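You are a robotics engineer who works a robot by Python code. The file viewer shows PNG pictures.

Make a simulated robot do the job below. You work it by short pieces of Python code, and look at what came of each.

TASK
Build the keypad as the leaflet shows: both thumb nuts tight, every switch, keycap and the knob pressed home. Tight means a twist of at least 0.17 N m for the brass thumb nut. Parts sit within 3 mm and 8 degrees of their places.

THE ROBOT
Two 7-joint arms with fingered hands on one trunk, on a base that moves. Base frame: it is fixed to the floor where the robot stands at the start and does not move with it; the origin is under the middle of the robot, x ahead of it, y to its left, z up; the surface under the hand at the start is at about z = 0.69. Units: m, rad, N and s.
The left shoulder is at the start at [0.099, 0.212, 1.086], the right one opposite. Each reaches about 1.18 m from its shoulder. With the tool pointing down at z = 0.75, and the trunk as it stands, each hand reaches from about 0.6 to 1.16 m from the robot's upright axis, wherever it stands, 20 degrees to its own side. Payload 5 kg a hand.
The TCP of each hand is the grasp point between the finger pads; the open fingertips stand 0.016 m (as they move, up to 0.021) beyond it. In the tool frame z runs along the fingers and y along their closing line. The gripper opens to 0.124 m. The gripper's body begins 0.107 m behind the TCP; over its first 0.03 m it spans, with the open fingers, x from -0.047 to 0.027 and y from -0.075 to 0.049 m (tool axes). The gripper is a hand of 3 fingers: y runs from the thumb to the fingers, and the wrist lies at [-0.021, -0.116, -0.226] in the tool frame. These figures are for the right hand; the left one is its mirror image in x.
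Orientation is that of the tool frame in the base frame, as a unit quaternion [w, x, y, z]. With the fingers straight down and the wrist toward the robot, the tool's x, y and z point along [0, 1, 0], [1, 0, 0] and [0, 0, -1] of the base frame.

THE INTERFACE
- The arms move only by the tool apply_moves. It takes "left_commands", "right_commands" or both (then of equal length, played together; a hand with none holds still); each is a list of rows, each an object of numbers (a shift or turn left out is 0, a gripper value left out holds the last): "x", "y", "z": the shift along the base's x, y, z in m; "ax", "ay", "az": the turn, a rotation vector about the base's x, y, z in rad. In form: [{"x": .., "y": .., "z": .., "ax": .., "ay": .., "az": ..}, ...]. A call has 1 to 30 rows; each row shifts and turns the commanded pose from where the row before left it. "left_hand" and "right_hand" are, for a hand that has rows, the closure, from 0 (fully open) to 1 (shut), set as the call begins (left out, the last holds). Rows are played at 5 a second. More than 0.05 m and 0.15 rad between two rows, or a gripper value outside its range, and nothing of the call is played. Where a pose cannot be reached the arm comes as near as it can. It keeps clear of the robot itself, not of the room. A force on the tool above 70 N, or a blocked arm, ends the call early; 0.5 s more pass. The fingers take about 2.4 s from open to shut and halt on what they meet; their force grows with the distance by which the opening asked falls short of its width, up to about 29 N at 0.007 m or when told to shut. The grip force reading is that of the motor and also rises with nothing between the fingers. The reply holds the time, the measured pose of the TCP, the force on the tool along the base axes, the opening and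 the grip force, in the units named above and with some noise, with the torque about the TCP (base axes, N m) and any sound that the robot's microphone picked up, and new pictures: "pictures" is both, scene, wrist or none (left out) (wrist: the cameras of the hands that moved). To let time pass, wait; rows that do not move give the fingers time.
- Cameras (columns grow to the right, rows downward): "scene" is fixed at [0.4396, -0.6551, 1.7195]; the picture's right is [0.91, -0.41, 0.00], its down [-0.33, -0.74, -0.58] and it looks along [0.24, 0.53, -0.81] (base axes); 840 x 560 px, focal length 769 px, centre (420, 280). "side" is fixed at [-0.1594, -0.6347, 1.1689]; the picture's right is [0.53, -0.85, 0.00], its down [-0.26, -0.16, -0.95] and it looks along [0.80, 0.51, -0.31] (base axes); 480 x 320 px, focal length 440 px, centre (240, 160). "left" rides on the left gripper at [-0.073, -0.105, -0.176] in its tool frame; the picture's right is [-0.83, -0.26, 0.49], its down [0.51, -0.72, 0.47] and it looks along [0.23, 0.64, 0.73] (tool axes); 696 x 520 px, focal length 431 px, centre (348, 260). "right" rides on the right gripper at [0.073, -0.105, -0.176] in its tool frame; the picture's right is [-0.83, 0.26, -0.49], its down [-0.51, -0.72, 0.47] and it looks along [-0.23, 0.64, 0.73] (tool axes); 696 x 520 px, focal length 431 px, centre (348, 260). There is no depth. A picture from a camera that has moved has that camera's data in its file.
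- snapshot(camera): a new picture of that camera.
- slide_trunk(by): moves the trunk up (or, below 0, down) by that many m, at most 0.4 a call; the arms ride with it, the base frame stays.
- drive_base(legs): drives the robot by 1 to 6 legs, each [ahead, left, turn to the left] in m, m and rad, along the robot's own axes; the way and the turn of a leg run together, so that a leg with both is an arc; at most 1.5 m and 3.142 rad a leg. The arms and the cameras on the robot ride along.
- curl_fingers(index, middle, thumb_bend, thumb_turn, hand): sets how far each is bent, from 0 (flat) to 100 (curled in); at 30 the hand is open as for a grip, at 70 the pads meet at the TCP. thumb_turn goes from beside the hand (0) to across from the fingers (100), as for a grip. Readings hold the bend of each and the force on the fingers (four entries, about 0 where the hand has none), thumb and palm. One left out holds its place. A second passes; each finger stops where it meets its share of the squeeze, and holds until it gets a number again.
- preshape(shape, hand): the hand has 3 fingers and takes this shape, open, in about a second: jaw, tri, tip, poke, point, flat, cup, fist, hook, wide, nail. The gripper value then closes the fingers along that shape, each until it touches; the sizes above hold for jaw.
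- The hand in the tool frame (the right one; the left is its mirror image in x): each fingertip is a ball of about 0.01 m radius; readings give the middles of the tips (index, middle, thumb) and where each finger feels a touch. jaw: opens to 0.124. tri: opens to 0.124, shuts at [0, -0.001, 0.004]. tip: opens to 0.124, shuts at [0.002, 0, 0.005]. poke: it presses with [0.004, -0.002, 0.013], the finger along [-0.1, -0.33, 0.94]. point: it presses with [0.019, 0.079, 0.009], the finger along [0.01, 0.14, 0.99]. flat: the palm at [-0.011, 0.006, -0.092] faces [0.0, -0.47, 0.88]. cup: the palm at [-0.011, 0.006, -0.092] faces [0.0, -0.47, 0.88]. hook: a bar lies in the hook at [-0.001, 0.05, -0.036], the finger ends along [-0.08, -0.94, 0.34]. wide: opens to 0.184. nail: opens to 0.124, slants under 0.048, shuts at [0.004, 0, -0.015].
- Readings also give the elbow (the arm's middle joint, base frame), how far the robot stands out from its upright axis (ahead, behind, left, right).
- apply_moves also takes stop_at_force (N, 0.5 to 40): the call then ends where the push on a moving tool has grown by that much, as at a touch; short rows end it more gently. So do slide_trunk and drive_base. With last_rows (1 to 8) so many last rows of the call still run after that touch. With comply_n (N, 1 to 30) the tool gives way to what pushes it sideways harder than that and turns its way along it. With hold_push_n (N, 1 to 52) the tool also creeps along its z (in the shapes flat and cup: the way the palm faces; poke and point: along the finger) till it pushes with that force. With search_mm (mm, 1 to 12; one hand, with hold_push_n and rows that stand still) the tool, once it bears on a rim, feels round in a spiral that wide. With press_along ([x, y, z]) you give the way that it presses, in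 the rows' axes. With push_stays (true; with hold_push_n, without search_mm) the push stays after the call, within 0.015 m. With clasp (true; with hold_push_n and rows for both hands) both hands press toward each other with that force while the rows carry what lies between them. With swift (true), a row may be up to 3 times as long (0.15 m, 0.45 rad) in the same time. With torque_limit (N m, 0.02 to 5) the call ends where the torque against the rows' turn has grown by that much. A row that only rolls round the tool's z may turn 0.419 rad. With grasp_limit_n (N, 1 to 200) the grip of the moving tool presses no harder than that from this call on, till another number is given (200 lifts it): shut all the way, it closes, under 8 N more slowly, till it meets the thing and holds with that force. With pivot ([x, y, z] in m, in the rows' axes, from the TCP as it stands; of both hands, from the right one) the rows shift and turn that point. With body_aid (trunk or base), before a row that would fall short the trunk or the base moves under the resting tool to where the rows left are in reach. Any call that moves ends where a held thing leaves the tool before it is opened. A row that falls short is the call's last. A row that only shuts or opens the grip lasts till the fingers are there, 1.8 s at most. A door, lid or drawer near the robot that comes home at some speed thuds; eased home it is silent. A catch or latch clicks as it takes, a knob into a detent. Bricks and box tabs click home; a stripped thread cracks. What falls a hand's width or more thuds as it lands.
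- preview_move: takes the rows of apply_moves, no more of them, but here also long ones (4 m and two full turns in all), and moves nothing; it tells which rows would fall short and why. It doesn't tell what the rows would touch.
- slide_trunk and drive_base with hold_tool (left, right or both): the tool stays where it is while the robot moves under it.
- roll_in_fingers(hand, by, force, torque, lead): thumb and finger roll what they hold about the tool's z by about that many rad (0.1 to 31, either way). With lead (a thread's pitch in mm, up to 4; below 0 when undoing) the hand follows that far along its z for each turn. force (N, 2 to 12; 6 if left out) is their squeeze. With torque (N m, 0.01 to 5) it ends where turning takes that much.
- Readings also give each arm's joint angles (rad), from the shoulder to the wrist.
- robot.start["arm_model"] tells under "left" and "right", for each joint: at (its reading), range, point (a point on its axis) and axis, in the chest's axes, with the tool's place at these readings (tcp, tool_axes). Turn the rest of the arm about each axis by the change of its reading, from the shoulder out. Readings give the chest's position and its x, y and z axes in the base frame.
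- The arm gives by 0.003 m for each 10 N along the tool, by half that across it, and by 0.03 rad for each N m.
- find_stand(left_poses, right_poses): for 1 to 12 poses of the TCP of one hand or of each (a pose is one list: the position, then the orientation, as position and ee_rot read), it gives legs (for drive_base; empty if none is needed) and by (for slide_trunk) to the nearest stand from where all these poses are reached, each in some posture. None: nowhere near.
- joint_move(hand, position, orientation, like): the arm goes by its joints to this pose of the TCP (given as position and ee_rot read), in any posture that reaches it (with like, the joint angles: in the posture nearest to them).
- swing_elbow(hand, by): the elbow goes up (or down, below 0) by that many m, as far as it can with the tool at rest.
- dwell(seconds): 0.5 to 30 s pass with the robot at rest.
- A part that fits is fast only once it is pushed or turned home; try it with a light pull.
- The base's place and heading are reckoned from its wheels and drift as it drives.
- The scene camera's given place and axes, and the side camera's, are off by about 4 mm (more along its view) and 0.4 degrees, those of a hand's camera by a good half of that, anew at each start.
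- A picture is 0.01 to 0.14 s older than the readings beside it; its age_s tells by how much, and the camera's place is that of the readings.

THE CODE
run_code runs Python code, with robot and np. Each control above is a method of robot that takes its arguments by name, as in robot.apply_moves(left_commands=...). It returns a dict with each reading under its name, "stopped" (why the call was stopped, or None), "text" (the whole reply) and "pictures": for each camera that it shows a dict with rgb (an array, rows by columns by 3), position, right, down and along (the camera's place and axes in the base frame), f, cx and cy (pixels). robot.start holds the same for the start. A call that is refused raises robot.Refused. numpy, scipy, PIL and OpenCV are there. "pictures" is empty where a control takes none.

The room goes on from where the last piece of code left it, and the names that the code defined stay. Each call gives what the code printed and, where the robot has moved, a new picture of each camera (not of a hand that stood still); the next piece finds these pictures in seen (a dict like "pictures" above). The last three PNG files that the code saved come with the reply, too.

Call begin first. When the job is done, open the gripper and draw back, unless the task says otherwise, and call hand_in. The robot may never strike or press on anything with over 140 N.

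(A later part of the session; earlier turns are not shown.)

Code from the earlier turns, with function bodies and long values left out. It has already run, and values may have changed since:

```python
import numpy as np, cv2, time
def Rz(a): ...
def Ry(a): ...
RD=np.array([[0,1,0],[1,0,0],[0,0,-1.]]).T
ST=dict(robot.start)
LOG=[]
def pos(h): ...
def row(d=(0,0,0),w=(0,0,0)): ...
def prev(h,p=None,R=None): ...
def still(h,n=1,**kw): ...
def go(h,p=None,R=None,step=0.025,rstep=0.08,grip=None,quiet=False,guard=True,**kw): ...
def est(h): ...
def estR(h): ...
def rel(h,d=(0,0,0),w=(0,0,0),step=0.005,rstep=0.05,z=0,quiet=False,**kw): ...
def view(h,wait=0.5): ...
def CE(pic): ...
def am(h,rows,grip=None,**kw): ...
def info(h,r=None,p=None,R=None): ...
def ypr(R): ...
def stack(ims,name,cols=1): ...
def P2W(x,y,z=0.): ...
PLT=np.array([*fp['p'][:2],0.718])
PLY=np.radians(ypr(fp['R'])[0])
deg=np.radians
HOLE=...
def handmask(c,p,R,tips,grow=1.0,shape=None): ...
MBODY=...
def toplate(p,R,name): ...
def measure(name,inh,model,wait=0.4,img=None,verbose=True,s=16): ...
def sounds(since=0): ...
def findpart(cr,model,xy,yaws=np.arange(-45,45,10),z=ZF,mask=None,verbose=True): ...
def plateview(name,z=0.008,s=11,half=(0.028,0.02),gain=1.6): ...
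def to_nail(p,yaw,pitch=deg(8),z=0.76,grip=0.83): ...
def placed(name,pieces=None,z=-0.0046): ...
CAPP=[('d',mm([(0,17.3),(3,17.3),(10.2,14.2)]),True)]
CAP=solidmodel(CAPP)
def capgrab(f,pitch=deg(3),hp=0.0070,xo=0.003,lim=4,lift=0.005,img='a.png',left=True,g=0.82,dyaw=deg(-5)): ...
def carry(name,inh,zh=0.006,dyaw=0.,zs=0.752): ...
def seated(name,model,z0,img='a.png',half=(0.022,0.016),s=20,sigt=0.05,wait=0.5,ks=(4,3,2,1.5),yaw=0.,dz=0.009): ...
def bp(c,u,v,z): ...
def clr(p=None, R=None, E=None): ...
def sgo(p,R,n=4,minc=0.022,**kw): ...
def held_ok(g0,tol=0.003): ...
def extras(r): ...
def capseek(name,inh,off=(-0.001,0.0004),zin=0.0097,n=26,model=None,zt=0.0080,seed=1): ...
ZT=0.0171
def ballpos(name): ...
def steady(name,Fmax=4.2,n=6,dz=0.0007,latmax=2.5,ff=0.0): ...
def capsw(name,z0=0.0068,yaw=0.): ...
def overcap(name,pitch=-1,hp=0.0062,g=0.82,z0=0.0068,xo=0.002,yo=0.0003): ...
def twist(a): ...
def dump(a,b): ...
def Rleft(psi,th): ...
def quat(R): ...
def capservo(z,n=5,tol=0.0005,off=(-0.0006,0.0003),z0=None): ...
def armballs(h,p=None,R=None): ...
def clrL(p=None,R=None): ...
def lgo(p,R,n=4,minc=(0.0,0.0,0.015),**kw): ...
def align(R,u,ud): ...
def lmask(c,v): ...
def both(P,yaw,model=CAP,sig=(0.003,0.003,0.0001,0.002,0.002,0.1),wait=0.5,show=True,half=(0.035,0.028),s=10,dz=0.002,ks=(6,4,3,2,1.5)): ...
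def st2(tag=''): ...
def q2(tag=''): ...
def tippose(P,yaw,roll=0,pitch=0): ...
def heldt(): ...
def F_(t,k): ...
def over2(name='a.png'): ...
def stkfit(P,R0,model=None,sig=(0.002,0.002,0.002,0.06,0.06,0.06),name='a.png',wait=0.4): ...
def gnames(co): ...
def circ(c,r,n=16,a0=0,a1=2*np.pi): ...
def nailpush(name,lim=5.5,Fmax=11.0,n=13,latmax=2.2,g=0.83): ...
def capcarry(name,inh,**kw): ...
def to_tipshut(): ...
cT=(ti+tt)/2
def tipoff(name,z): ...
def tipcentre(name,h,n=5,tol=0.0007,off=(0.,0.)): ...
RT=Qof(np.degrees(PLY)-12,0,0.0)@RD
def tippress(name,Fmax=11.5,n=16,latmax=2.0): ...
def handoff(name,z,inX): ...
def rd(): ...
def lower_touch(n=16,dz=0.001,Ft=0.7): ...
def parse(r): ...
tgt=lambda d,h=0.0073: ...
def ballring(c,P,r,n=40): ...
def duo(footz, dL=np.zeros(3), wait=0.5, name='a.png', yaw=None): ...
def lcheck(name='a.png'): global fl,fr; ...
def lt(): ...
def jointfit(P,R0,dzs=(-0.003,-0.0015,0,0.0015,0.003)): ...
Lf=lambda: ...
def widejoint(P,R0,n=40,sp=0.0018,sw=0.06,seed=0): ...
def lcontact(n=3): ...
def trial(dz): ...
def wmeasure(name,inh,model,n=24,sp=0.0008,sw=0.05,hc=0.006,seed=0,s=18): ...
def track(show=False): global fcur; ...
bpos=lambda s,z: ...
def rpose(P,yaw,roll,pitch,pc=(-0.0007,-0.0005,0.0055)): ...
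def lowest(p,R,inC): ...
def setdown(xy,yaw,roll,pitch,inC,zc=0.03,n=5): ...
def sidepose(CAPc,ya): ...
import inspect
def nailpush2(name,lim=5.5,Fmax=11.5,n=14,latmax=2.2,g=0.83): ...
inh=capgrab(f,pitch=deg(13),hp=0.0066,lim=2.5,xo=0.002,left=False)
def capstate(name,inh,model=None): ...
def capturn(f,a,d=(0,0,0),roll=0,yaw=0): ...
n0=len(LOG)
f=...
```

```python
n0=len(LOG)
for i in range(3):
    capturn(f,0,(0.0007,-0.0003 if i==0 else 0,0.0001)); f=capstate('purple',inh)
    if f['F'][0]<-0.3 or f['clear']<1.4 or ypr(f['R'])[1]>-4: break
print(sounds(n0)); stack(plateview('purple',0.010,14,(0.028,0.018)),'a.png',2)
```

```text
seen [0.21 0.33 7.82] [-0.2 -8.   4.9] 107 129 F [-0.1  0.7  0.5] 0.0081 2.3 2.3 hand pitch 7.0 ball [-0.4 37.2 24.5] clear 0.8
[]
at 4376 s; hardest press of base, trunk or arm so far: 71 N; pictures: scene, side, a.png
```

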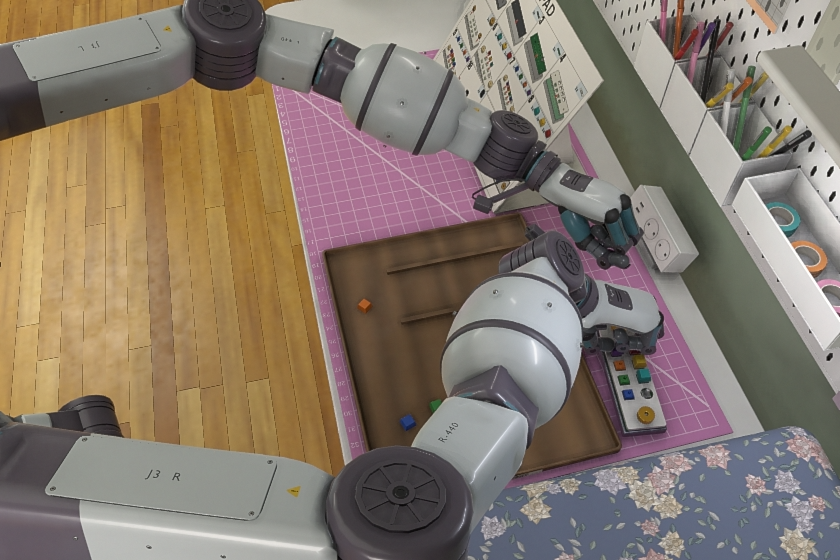

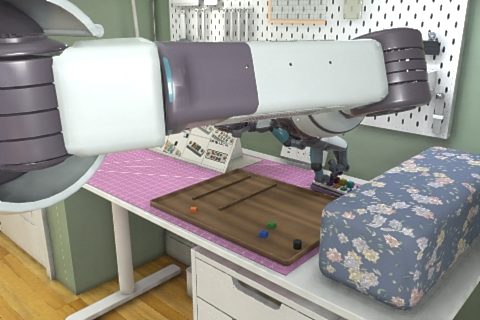

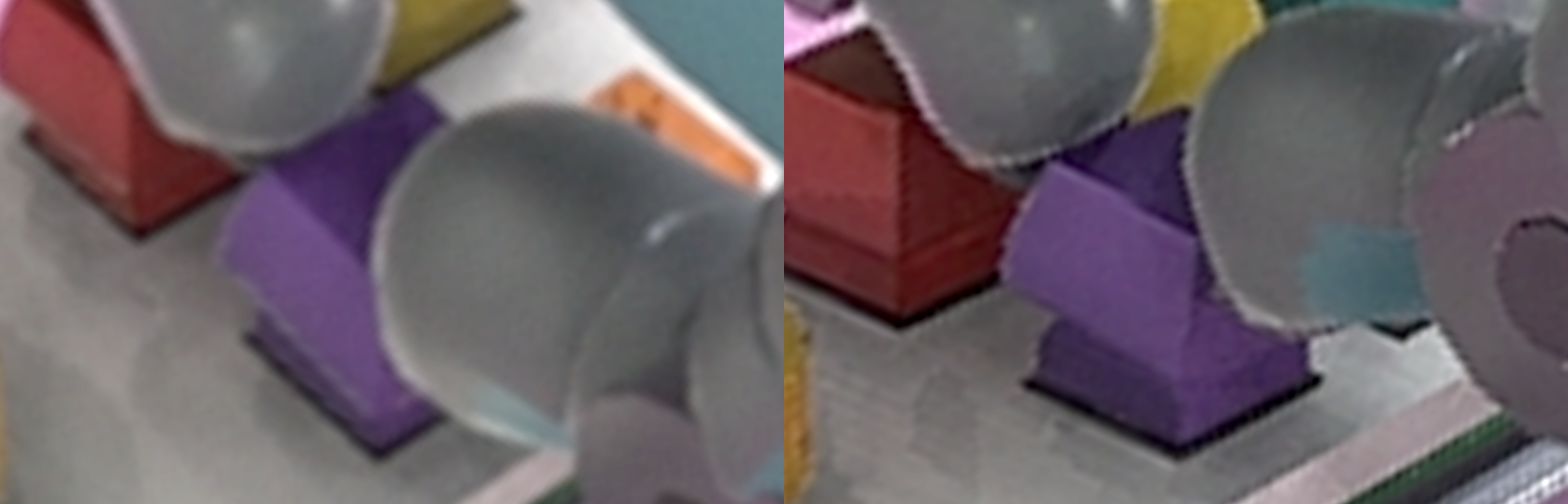

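```python
n0=len(LOG); Rp=Rz(PLY)
capturn(f,-1.0,(-0.0003,0.0003,0.0012)); f=capstate('purple',inh)
z=f['p'][2]-PLT[2]
if f['clear']>1.6 and z<0.0097 and np.abs(f['F']).max()<1.2:
    r=am('right',[row(Rp@[-0.0004,0,0.0012]),row(Rp@[0,0,0.0012]),row((0,0,0.001)),row(),row(),row()],grip=0.90); print(ST['right_mean force'],ST['right_finger_gap'],ST['right_finger forces'],ST['right_fingertips'],extras(r))
print(sounds(n0)); stack(plateview('purple',0.010,14,(0.028,0.018)),'a.png',2)
```

```text
seen [0.21 0.89 9.15] [-0.9 -8.5  4.1] 94 128 F [ 0.1 -0.1  0. ] 0.008 2.1 2.1 hand pitch 7.8 ball [-0.6 37.9 26.2] clear 2.3
[0.14, -0.08, 0.25] 0.0122 [0.0, 0.0, 0.0, 0.0, 0.0, 0.1] [[0.0061, 0.0164, -0.0138], [-0.0126, -0.0051, -0.0573], [0.0017, -0.0178, -0.0158]] []
[]
at 4378 s; hardest press of base, trunk or arm so far: 71 N; pictures: scene, right, side, a.png
```

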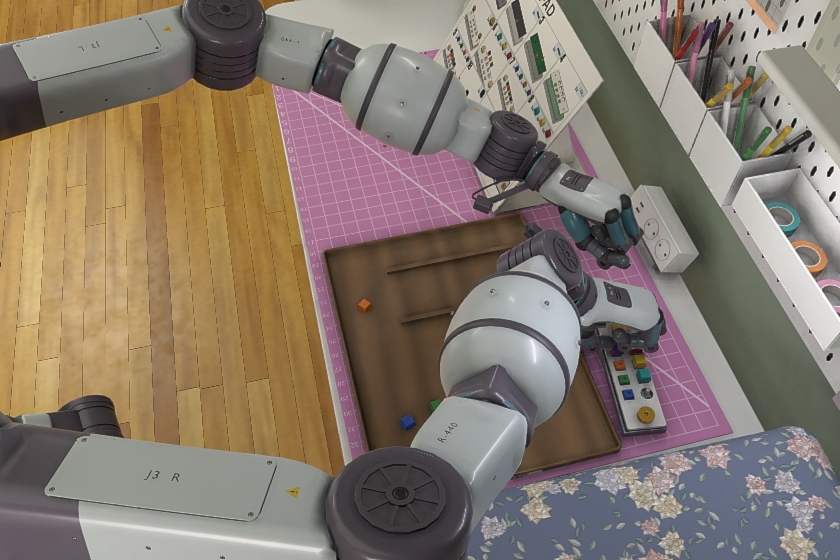

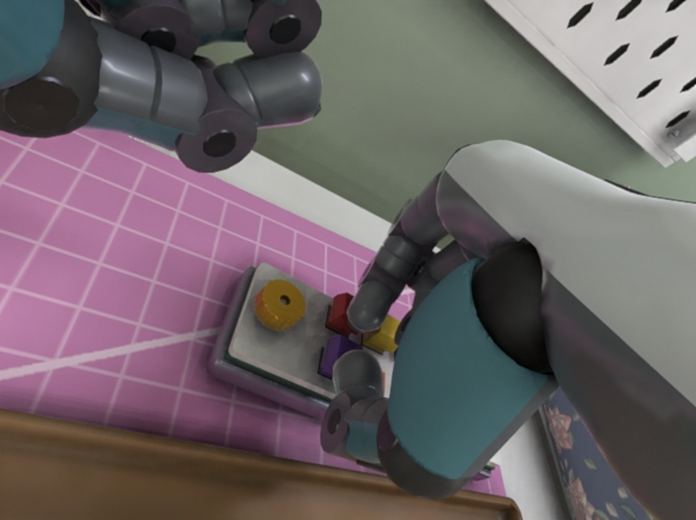

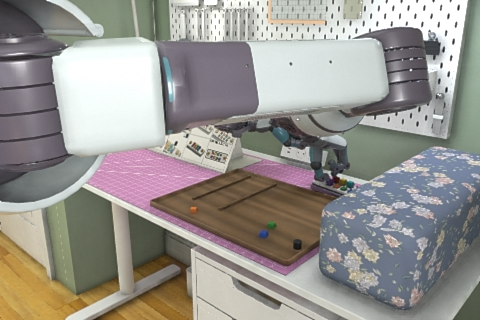

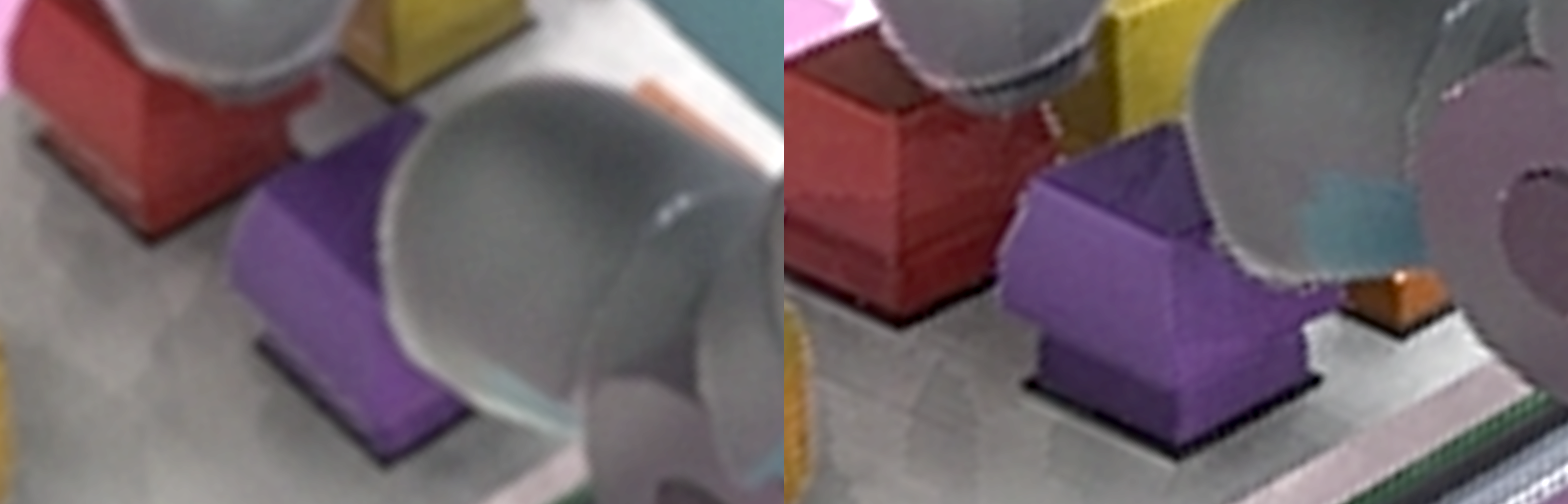

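```python
n0=len(LOG)
rel('right',(0,0,0.012),step=0.002,quiet=True); rel('right',(0,0,0.02),step=0.006,quiet=True)
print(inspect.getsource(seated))
f=seated('purple',CAP,0.0068,img=None)
ti,tt=to_tipshut(); print(ti,tt,cT,ypr(RT@RD.T))
def overtip(name):
    p=P2W(HOLE[name][0]-0.003,HOLE[name][1]+0.002,ZT+0.018)-RT@cT
    return sgo(p,RT)
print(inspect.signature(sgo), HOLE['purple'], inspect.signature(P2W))
print(sounds(n0))
```

```text
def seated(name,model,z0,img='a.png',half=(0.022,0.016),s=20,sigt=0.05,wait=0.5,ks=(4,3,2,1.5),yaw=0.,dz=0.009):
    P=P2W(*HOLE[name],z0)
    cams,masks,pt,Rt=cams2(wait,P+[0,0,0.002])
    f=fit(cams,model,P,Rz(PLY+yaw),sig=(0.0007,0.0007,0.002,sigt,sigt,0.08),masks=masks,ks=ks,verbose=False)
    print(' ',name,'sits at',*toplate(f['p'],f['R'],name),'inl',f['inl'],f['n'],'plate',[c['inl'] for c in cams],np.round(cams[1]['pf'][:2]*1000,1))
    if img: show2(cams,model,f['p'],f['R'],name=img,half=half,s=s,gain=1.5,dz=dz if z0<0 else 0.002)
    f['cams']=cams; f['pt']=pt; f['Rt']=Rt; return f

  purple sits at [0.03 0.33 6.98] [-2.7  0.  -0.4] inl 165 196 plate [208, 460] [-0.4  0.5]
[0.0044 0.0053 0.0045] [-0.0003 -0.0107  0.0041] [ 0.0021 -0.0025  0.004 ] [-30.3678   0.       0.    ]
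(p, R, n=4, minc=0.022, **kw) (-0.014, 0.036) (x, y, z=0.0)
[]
at 4392 s; hardest press of base, trunk or arm so far: 71 N; pictures: scene, right, side
```

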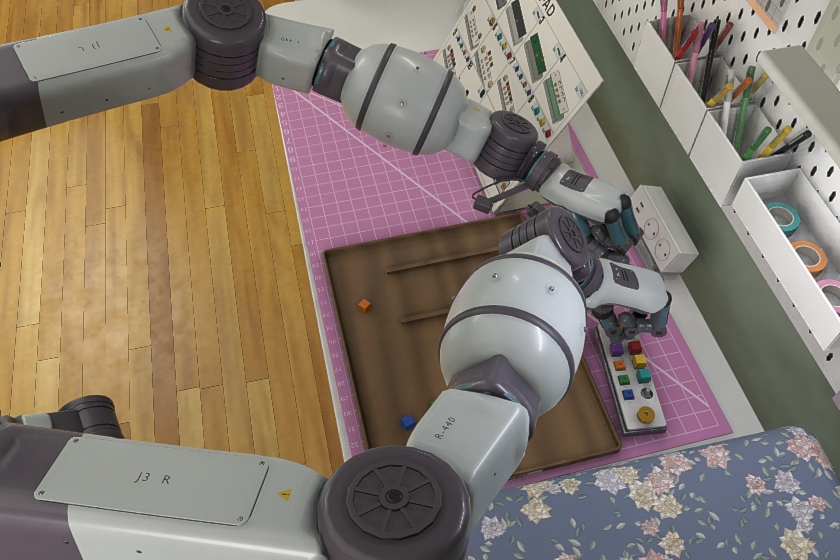

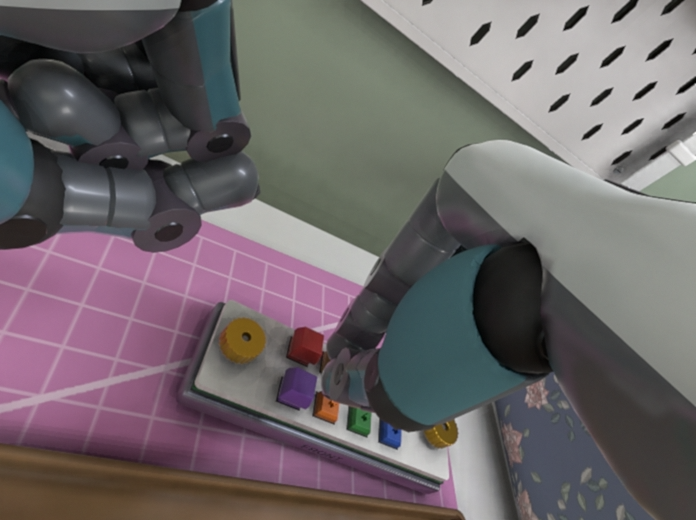

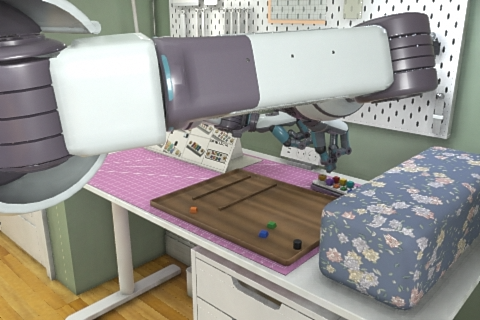

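```python
n0=len(LOG)
placed('purple',CAPP,0.0068)
overtip('purple'); print(clrL())
ok=tipcentre('purple',0.0145,n=3); print(ok)
ok=tipcentre('purple',0.0115); print(ok,clrL(),sounds(n0))
stack(plateview('purple',0.015,12,(0.032,0.021)),'a.png',2)
```

```text
stage 1 gap to cover 0.130 table 0.215 bin 0.190 elbow [0.5015, -0.4735, 1.103] 
  stage 2 gap to cover 0.129 table 0.215 bin 0.183 elbow [0.5015, -0.4734, 1.1007] 
  stage 3 gap to cover 0.128 table 0.214 bin 0.176 elbow [0.5022, -0.4705, 1.0993] 
  stage 4 gap to cover 0.126 table 0.213 bin 0.170 elbow [0.505, -0.4655, 1.0949] 
(0.116, -0.044, 0.043, array([0.906, 0.073, 0.884]))
   tips off [-1.1  0.7  2.8] F [-0.1  0.   0.1] 0.0 0.0
   tips off [0.4 0.5 0.5] F [ 0.1 -0.3 -0.1] 0.1 0.0
True
   tips off [0.5 0.4 3.5] F [-0.   0.1 -0.3] 0.1 0.0
   tips off [0.4 0.1 1.2] F [0.2 0.1 0. ] 0.1 0.0
   tips off [0.4 0.1 0.2] F [-0.1  0.   0.4] 0.0 0.1
True (0.116, -0.044, 0.041, array([0.906, 0.073, 0.884])) []
at 4404 s; hardest press of base, trunk or arm so far: 71 N; pictures: scene, right, side, a.png
```

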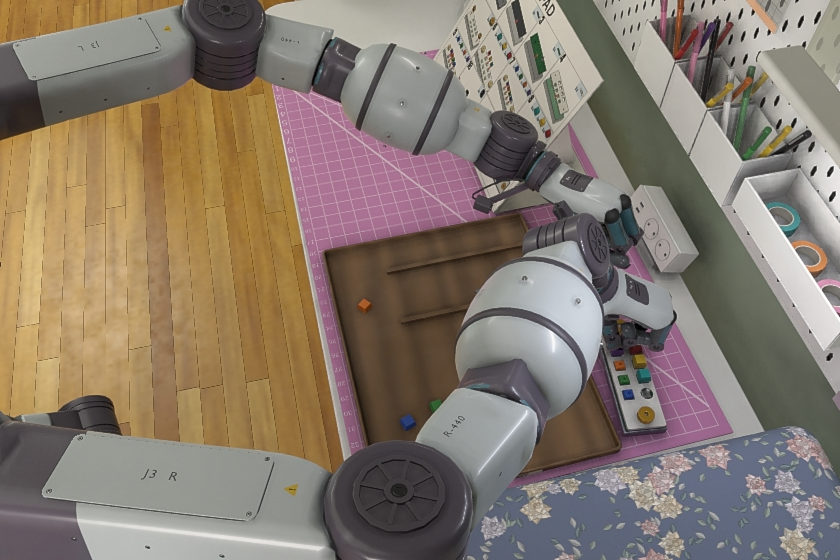

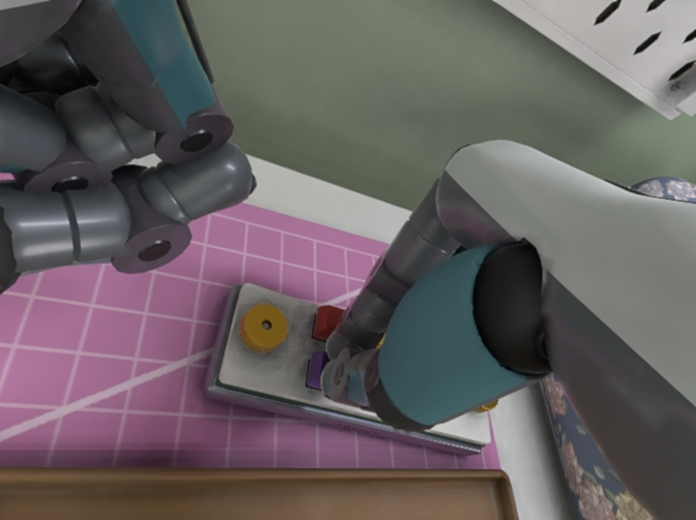

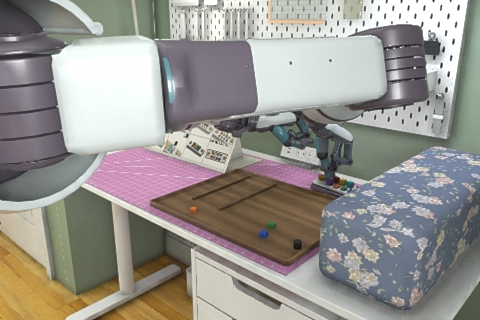

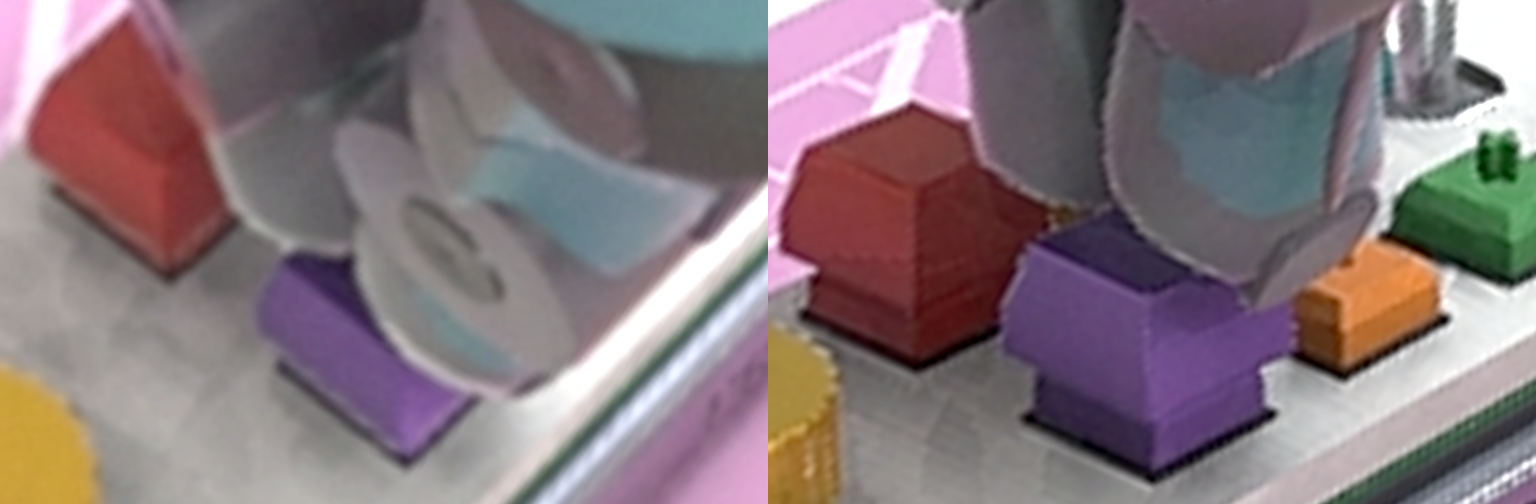

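```python
n0=len(LOG)
why=tippress('purple',Fmax=12.0,n=18)
rel('right',(0,0,0.008),step=0.004,quiet=True)
f=seated('purple',CAP,0.0068,img=None); print(sounds(n0))
stack(plateview('purple',0.010,12,(0.032,0.021)),'a.png',2)
```

```text
F [ 0.  -0.3 -0.1] 0.0 0.1 z 32.8 [[4.0, 5.0, 4.0], [-0.0, -11.0, 4.0]] []
   F [-0.  -0.3  0.2] 0.0 0.0 z 31.2 [[4.0, 5.0, 4.0], [-0.0, -11.0, 4.0]] []
   F [-0.1 -0.2  1.5] 0.1 0.0 z 32.2 [[4.0, 5.0, 4.0], [-0.0, -11.0, 4.0]] []
   F [0.2 0.  1.9] 0.1 0.0 z 32.1 [[4.0, 5.0, 4.0], [-0.0, -11.0, 4.0]] []
   F [ 0.4 -0.   3.6] 0.1 0.1 z 31.7 [[4.0, 5.0, 4.0], [-0.0, -11.0, 4.0]] []
   F [ 0.1 -0.4  5.1] 0.0 0.0 z 30.0 [[4.0, 5.0, 4.0], [-0.0, -11.0, 4.0]] []
   F [-0.  -0.6  5. ] 0.1 0.0 z 29.9 [[4.0, 5.0, 4.0], [-0.0, -11.0, 4.0]] []
   F [ 0.  -0.6  6.5] 0.0 0.1 z 29.7 [[4.0, 5.0, 4.0], [-0.0, -11.0, 4.0]] []
   F [-0.1 -0.6  8.2] 8.0 8.0 z 29.5 [[4.0, 5.0, 4.0], [-0.0, -11.0, 4.0]] []
  (resync right [0.6 0.9 4.9] [ 0.001 -0.001 -0.001] )
   F [ 0.1 -0.4  7.8] 8.0 7.8 z 29.5 [[4.0, 5.0, 4.0], [-0.0, -11.0, 4.0]] []
   F [-0.5 -0.8 11.1] 9.5 9.3 z 29.7 [[4.0, 5.0, 4.0], [-0.0, -11.0, 4.0]] ['heard: snap']
  (resync right [-1.8 -0.9 -5.7] [-0.002  0.003  0.004] )
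  press ends: sound [('time_s: 4415.4', 'heard: snap')]
  purple sits at [-0.26  0.58  7.38] [-1.1 -0.1  1.3] inl 151 170 plate [199, 456] [-0.3  0.4]
[('time_s: 4415.4', 'heard: snap')]
at 4419 s; hardest press of base, trunk or arm so far: 71 N; pictures: scene, right, side, a.png
```

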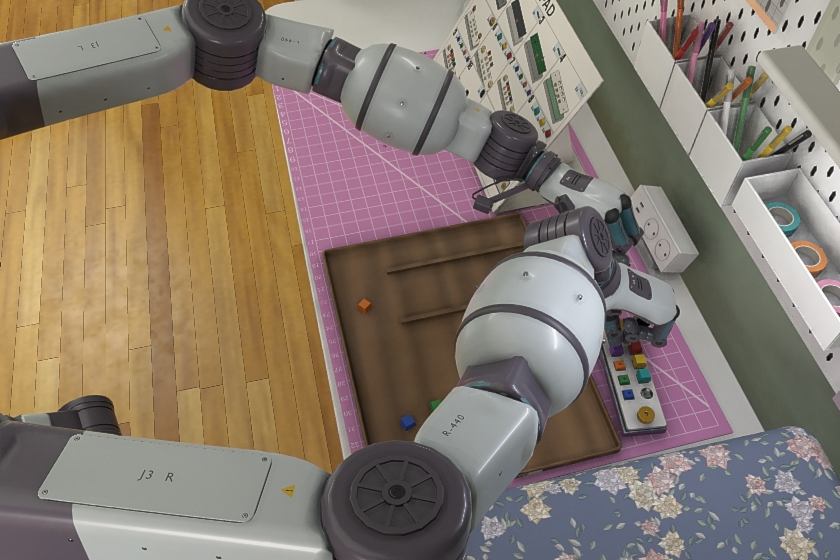

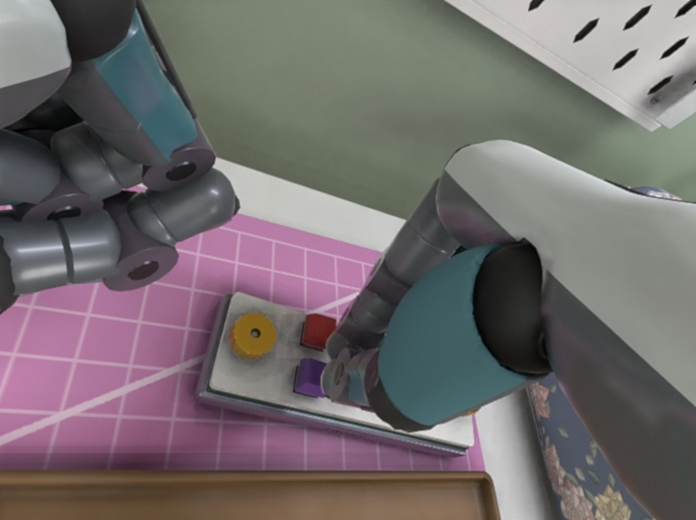

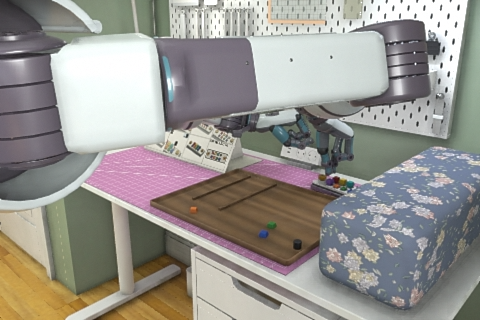

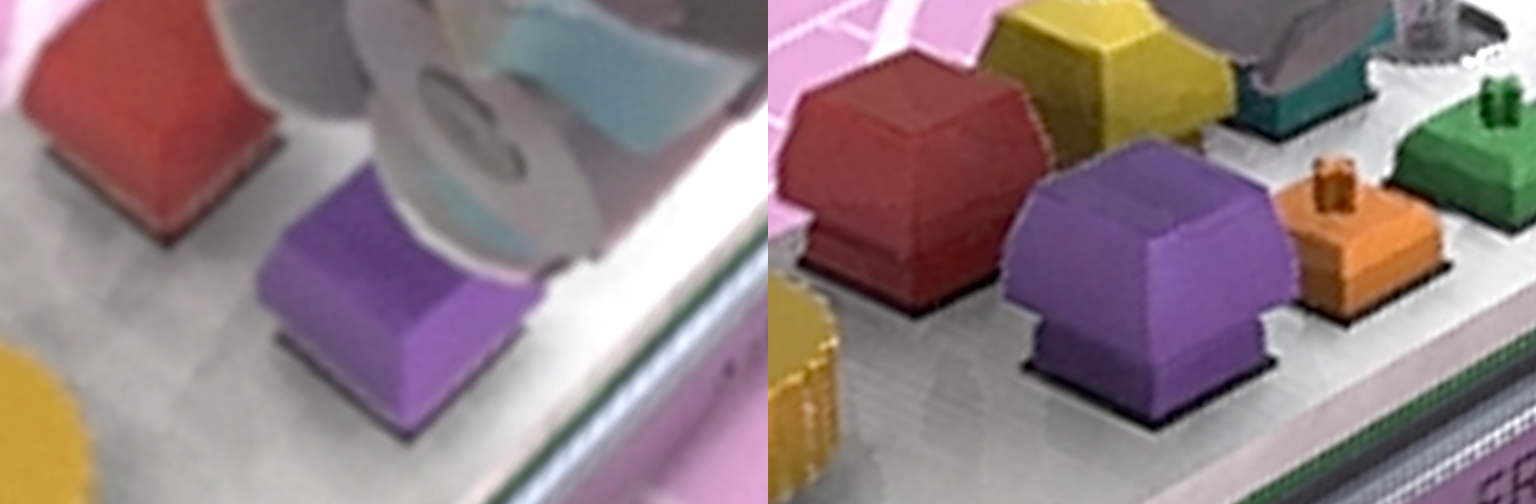

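```python
n0=len(LOG)
go('right',[*est('right')[:2],0.785],estR('right'),step=0.008,quiet=True)
still('right',5,grip=0.8)
go('right',[0.82,-0.22,0.79],Rz(deg(-15))@Ry(-deg(3))@RD,step=0.025,quiet=True); print(clrL())
go('right',[0.70,-0.08,0.79],Rz(deg(-5))@Ry(-deg(3))@RD,step=0.025,quiet=True); print(clrL(),clr())
to_nail((0.638,0.001),deg(-5),deg(3),z=0.765,grip=0.82); info('right'); print(clrL())
vr=view('right'); cr=CE(vr)
f=findpart(cr,CAP,(0.638,0.001),np.arange(-45,45,10),mask=handmask(cr,est('right'),estR('right'),vr['tips'])|MBODY)
print(sounds(n0))
```

```text
(0.116, -0.044, 0.14, array([0.906, 0.073, 0.884]))
(0.116, -0.044, 0.121, array([0.906, 0.073, 0.884])) (np.float64(0.155), np.float64(0.24), np.float64(0.453), array([ 0.57 , -0.091,  1.01 ]))
R t=4433.8 p=[ 0.6362 -0.0035  0.7654] est=[ 0.6372 -0.0031  0.7655] F=[0.2, 0.5, 0.5] T=[-0.02, -0.02, 0.03] gap=0.0236 gf=0.1 elz=1.10
(0.116, -0.044, 0.11, array([0.906, 0.073, 0.884]))
  part [0.6396 0.0036 0.6962] yaw 28.1 inl 98 98
[]
at 4434 s; hardest press of base, trunk or arm so far: 71 N; pictures: scene, right, side
```

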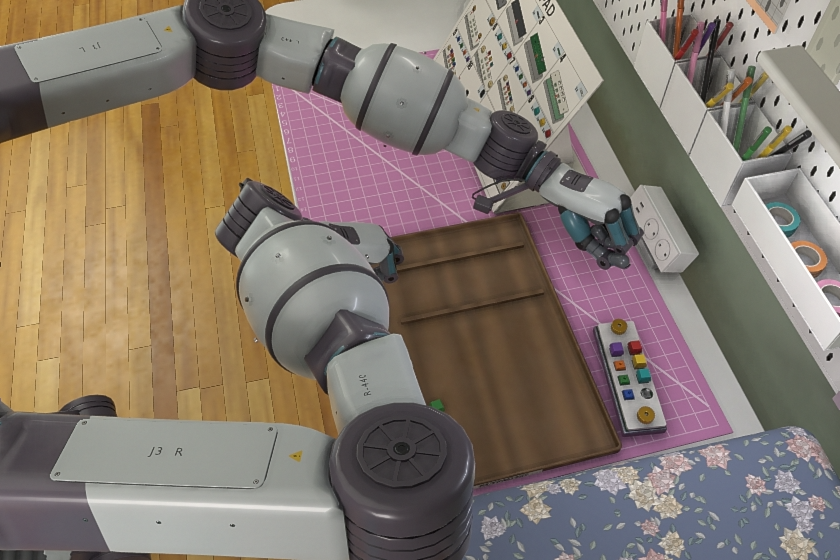

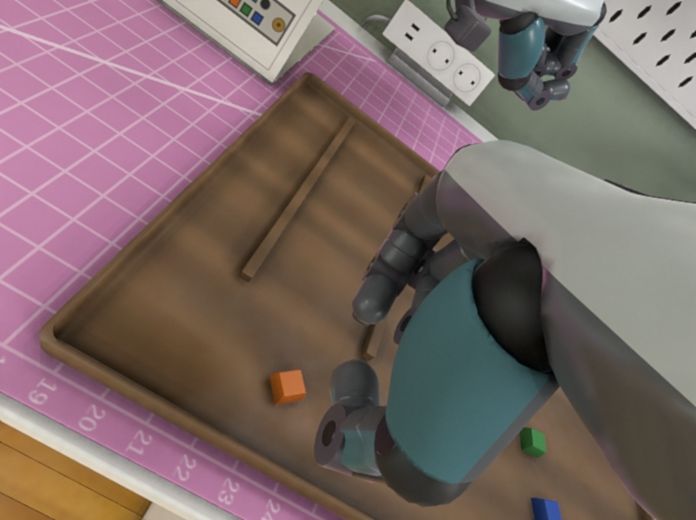

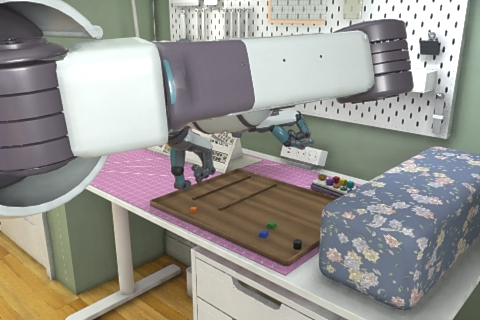

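```python
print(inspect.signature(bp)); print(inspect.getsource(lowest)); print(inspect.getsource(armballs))
im=vr['rgb'] if 'rgb' in vr else None
from PIL import Image
Image.fromarray(cr['rgb'][280:520,30:430]).resize((1200,720),Image.BICUBIC).save('a.png')
for uv in [(62,335),(200,414),(340,492)]:
    print(uv,bp(cr,uv,0.707))
```

```text
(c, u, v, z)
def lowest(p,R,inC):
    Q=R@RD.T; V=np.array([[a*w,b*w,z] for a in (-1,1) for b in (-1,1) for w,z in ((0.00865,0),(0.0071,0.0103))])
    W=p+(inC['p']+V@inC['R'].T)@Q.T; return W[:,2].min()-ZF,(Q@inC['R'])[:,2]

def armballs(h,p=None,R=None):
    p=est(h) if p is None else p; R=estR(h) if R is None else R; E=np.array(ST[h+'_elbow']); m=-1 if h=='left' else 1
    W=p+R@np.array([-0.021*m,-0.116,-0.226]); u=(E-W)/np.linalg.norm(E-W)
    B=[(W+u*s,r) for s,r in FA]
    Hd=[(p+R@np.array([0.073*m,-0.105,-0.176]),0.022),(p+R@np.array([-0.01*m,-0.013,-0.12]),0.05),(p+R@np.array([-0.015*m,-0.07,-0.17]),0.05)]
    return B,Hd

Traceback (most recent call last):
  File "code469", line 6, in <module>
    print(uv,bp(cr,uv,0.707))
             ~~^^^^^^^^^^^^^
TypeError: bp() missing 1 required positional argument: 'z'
at 4434 s; hardest press of base, trunk or arm so far: 71 N; pictures: a.png
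```

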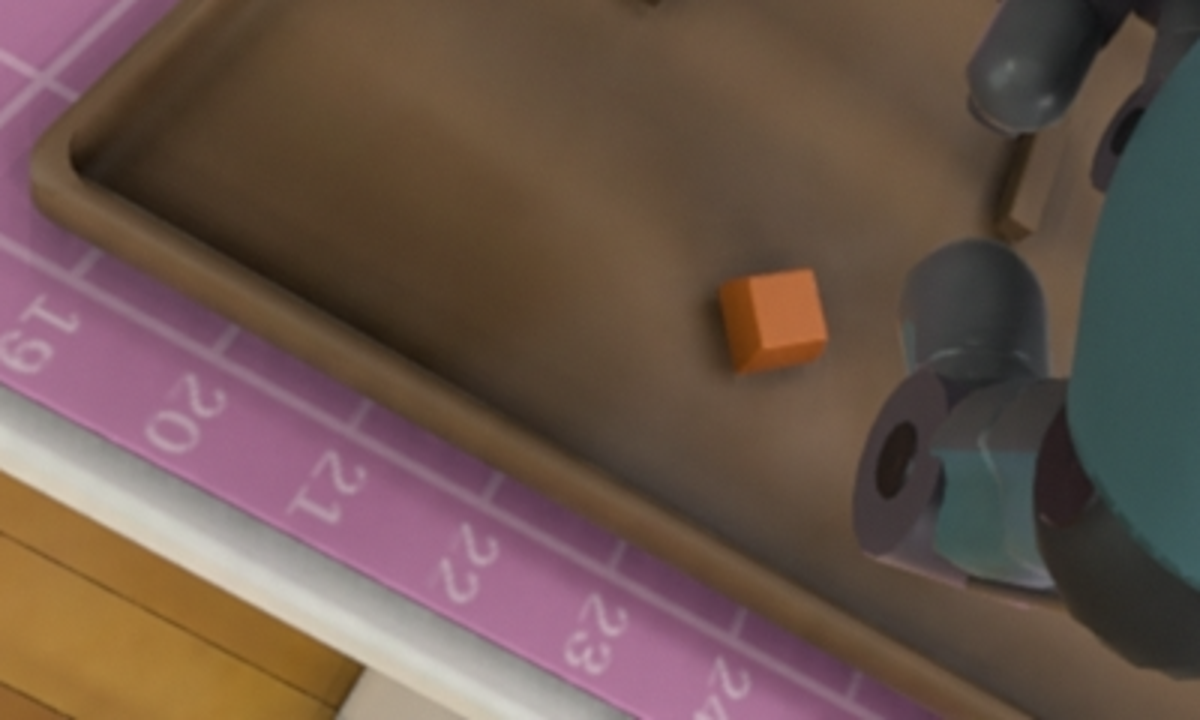

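```python
for uv in [(57,339),(180,409),(345,504)]:
    print(uv,bp(cr,*uv,0.707))
Q=Rz(deg(23))@Ry(-deg(2)); p=np.array([0.640,0.000,0.699]); print(clr(p,Q@RD))
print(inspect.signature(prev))
```

```text
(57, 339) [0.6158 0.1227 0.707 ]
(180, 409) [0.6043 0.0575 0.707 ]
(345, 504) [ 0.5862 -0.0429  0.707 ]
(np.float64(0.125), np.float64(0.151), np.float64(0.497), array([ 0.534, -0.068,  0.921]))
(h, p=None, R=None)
at 4434 s; hardest press of base, trunk or arm so far: 71 N; pictures: none, as the robot has not moved
```

```python
n0=len(LOG)
go('right',[0.640,0.0,0.755],Rz(deg(23))@Ry(-deg(-1))@RD,step=0.01,rstep=0.06,quiet=True); print(clr(),clrL())
inh=capgrab(f,pitch=deg(-1),hp=0.0068,lim=2.5,xo=0.002,left=False,g=0.83); print(sounds(n0),ST['right_fingertips'])
```

```text
(np.float64(0.15), np.float64(0.214), np.float64(0.482), array([ 0.546, -0.062,  0.984])) (0.116, -0.044, 0.101, array([0.906, 0.073, 0.884]))
  part [0.6381 0.0035 0.6962] yaw 29.4 inl 59 59
  part [0.6396 0.0039 0.6962] yaw 29.1 inl 54 63
R t=4441.8 p=[0.6418 0.003  0.6969] est=[0.6411 0.0024 0.6974] F=[0.0, 0.0, -0.2] T=[0.02, 0.01, 0.0] gap=0.0215 gf=0.0 elz=1.08
R t=4445.6 p=[0.6418 0.0028 0.6973] est=[0.6413 0.0025 0.6973] F=[0.0, 0.5, 1.2] T=[-0.03, 0.03, 0.0] gap=0.0090 gf=2.5 elz=1.08 |left_mean force: [0.0, -0.11, 0.04] |right_mean force: [-0.15, -0.04, 0.81] |right_touch: [[-0.0016, 0.0072, -0.0044], None, [-0.0022, -0.0088, -0.0059]] |hardest press of base, trunk or arm so far: 71 N |stops so far: 1
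  tips [[0.0052, 0.0136, -0.0138], [-0.0133, -0.0037, -0.0616], [0.0021, -0.0168, -0.0159]] forces [3.0, 0.0, 0.1, 0.0, 3.0, 0.0] gap 0.009 gf 2.5
  tips [[0.0052, 0.0136, -0.0138], [-0.0133, -0.0037, -0.0616], [0.0021, -0.0168, -0.0159]] forces [2.7, 0.0, 0.0, 0.1, 2.7, 0.0] gap 0.0089 gf 1.9
  in hand [-0.5  0.9 -1.1] yaw 5.3 tilt [0.1 0.3] inl 45 53
[] [[0.0052, 0.0136, -0.0138], [-0.0133, -0.0037, -0.0616], [0.0021, -0.0168, -0.0159]]
at 4447 s; hardest press of base, trunk or arm so far: 71 N; pictures: scene, right, side, a.png
```

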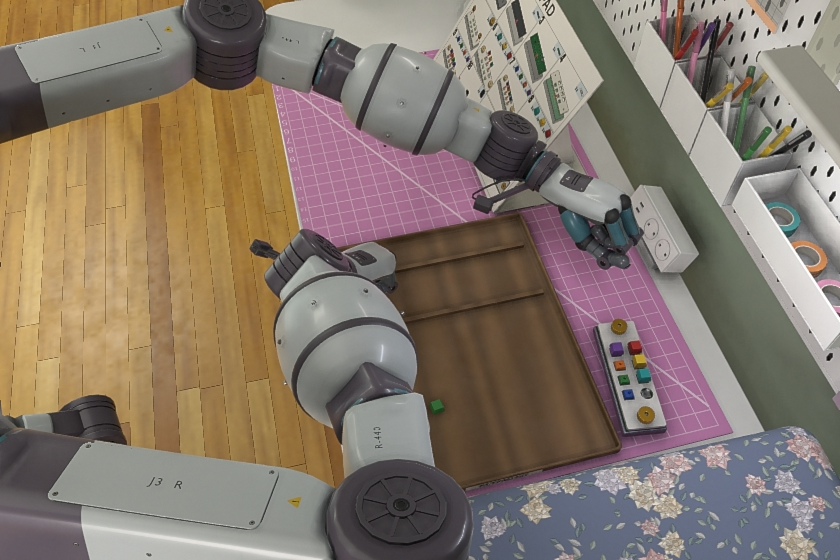

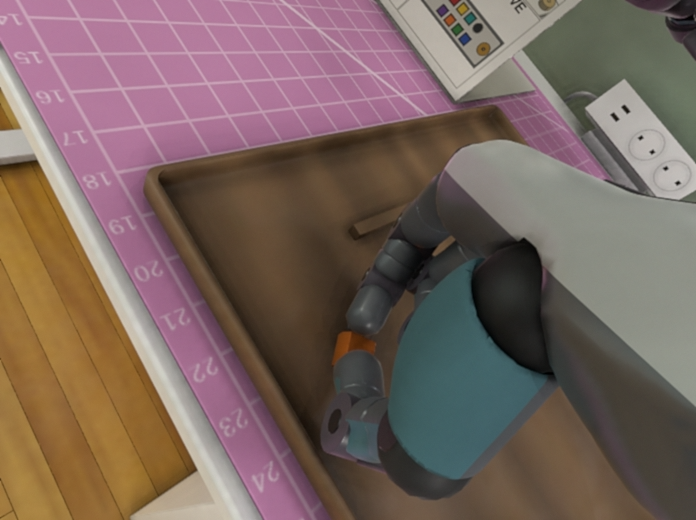

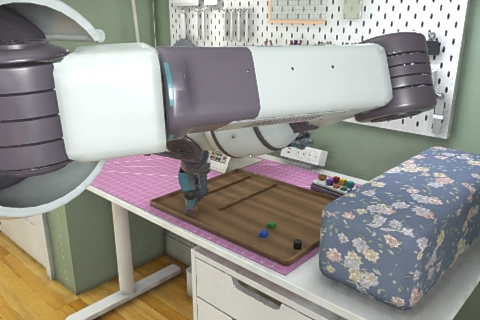

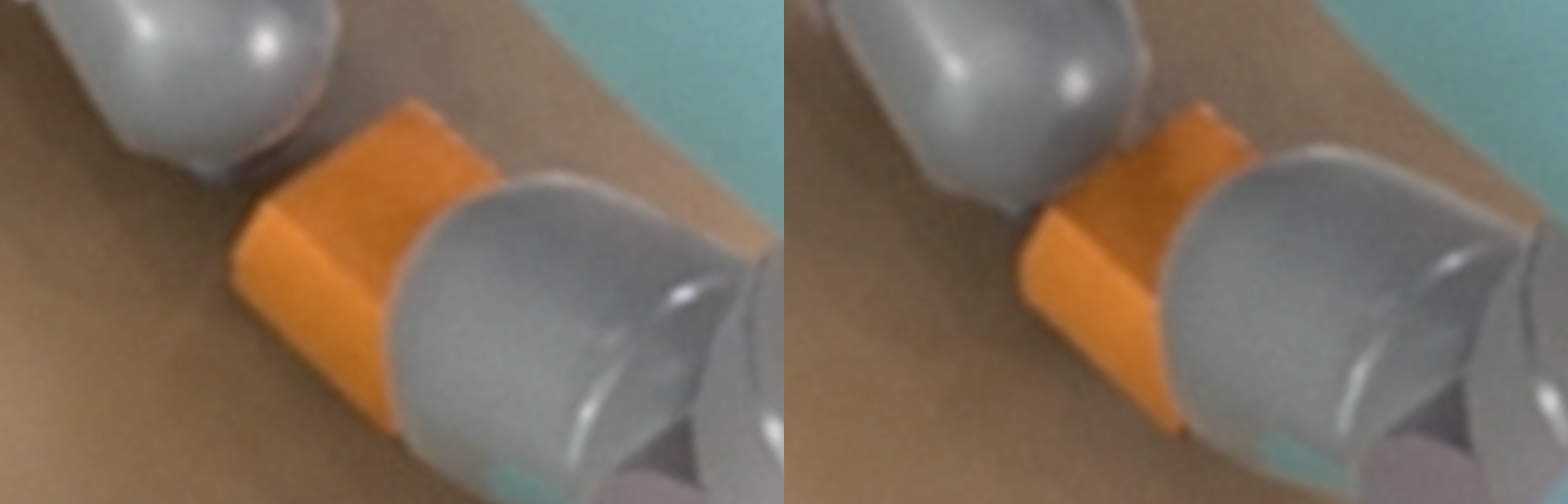

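```python
n0=len(LOG); g0=ST['right_finger_gap']
rel('right',(0,0,0.045),step=0.006,quiet=True); print(held_ok(g0))
go('right',[0.80,-0.17,0.757],Rz(deg(-15))@Ry(-deg(3))@RD,step=0.018,rstep=0.06,quiet=True); print(clr(),clrL())
inh['pitch']=deg(6)
if held_ok(g0):
    carry('orange',inh,zh=0.0175,zs=0.757); print(clr(),clrL())
    if held_ok(g0):
        f=capseek('orange',inh,off=(-0.0002,0.0005),zin=0.0099,zt=0.0103); f=capstate('orange',inh)
print(sounds(n0)); stack(plateview('orange',0.010,14,(0.028,0.018)),'a.png',2)
```

```text
gap 0.009 2.4 2.4 held
True
(np.float64(0.119), np.float64(0.205), np.float64(0.34), array([ 0.673, -0.156,  0.975])) (0.116, -0.044, 0.105, array([0.906, 0.073, 0.884]))
   gap 0.0096 2.9 2.9 held
R t=4459.6 p=[ 0.9411 -0.2635  0.7379] est=[ 0.9418 -0.2633  0.737 ] F=[-0.6, -0.5, 0.4] T=[-0.02, 0.0, -0.01] gap=0.0096 gf=2.2 elz=1.09 eR=[-0.001, 0.004, 0.001] |right_touch: [[0.0, 0.0068, -0.0062], None, [-0.0021, -0.0098, -0.0059]] |hardest press of base, trunk or arm so far: 71 N |stops so far: 1
(np.float64(0.088), np.float64(0.18), np.float64(0.198), array([ 0.806, -0.227,  0.95 ])) (0.115, -0.032, 0.058, array([0.901, 0.056, 0.884]))
   gap 0.0096 2.8 2.8 held
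   seen [-0.05 -0.95 17.61] [-1.2 -6.5 -0. ] 93 97 F [-0.2 -0.1  0. ] 0.0083 2.1 2.1
   seen [-1.02  0.18 16.56] [-1.  -5.8  0.1] 92 101 F [-0.1  0.1  0.3] 0.0083 2.1 2.1
   seen [-0.06  1.21 14.69] [-0.8 -5.8  0. ] 95 101 F [ 0.1 -0.3 -0.3] 0.0083 2.1 2.1
   seen [ 0.37 -0.13 13.29] [-0.7 -5.7 -0.1] 97 103 F [ 0.1  0.  -0.4] 0.0083 2.1 2.1
   seen [ 0.4   0.95 12.38] [-0.7 -5.6 -0.1] 90 101 F [ 0.  -0.5  0.1] 0.0083 2.0 2.1
   seen [ 0.42  0.87 12.38] [-0.7 -5.8 -0.2] 88 100 F [0.3 0.1 0.1] 0.0083 2.0 2.0
   seen [ 0.31 -0.15 12.34] [-1.  -5.7 -0.4] 88 99 F [-0.3 -0.1  0.1] 0.0083 2.0 2.1
   seen [ 0.32  0.98 12.4 ] [-0.7 -5.7  0.1] 90 100 F [-0.1 -0.1 -0.3] 0.0083 2.0 2.2
   seen [-0.57  1.   12.34] [-0.5 -6.   0.3] 94 101 F [ 0.1 -0.2  0.1] 0.0083 2.0 2.1
   seen [-0.79  0.58 12.24] [-1.  -7.7 -0.8] 103 111 F [ 0.1 -0.2 -0.1] 0.0089 3.4 3.4
   seen [-0.8   0.57 12.25] [-0.8 -8.3 -1. ] 101 110 F [-0.4 -0.   0.2] 0.0089 3.4 3.4
   seen [-0.82  0.54 12.28] [-0.8 -8.5 -1.1] 104 110 F [ 0.3 -0.   0. ] 0.0089 3.5 3.4
   seen [-0.88 -0.47 12.42] [-0.8 -8.9 -1.9] 101 110 F [ 0.2 -0.2 -0.1] 0.0089 3.4 3.4
   seen [ 0.32  0.43 12.19] [-0.9 -8.3 -0.9] 104 113 F [ 0.1  0.  -0.3] 0.0089 3.4 3.3
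   seen [ 0.24  0.52 11.23] [-0.5 -8.  -0.2] 104 114 F [ 0.2 -0.2 -0.1] 0.0089 3.4 3.4
   seen [ 0.24  0.58 11.26] [-0.6 -8.1 -0.1] 101 111 F [-0.1 -0.3  0.2] 0.0089 3.5 3.4
   seen [-0.94  0.89 10.58] [-1.1 -8.   1.7] 93 109 F [ 0.2 -0.2 -0.1] 0.0089 3.5 3.5
   seen [-0.17  0.99 10.71] [-0.9 -7.7  2.1] 82 108 F [ 0.3  0.2 -0. ] 0.0089 3.4 3.4
   seen [-0.2   0.16  9.91] [-1.1 -8.3  3.6] 94 107 F [-0.1  0.4  0.2] 0.0089 3.6 3.6
   seen [-0.93  0.46  9.67] [-1.6 -7.9  3.2] 86 109 F [0.5 0.4 0.3] 0.0095 3.5 3.0
   seen [-0.33  0.47  9.24] [-1.2 -7.1  2.7] 80 108 F [-0.7  0.1  1.2] 0.0096 4.5 3.6
  seek ends: down
   seen [-0.42  0.47  9.22] [-1.5 -6.8  2.7] 79 108 F [-0.9  0.4  1. ] 0.0096 4.8 3.7 hand pitch 5.7 ball [ 1.2 15.4 23.4] clear -0.9
[]
at 4482 s; hardest press of base, trunk or arm so far: 71 N; pictures: scene, right, left, side, a.png
```

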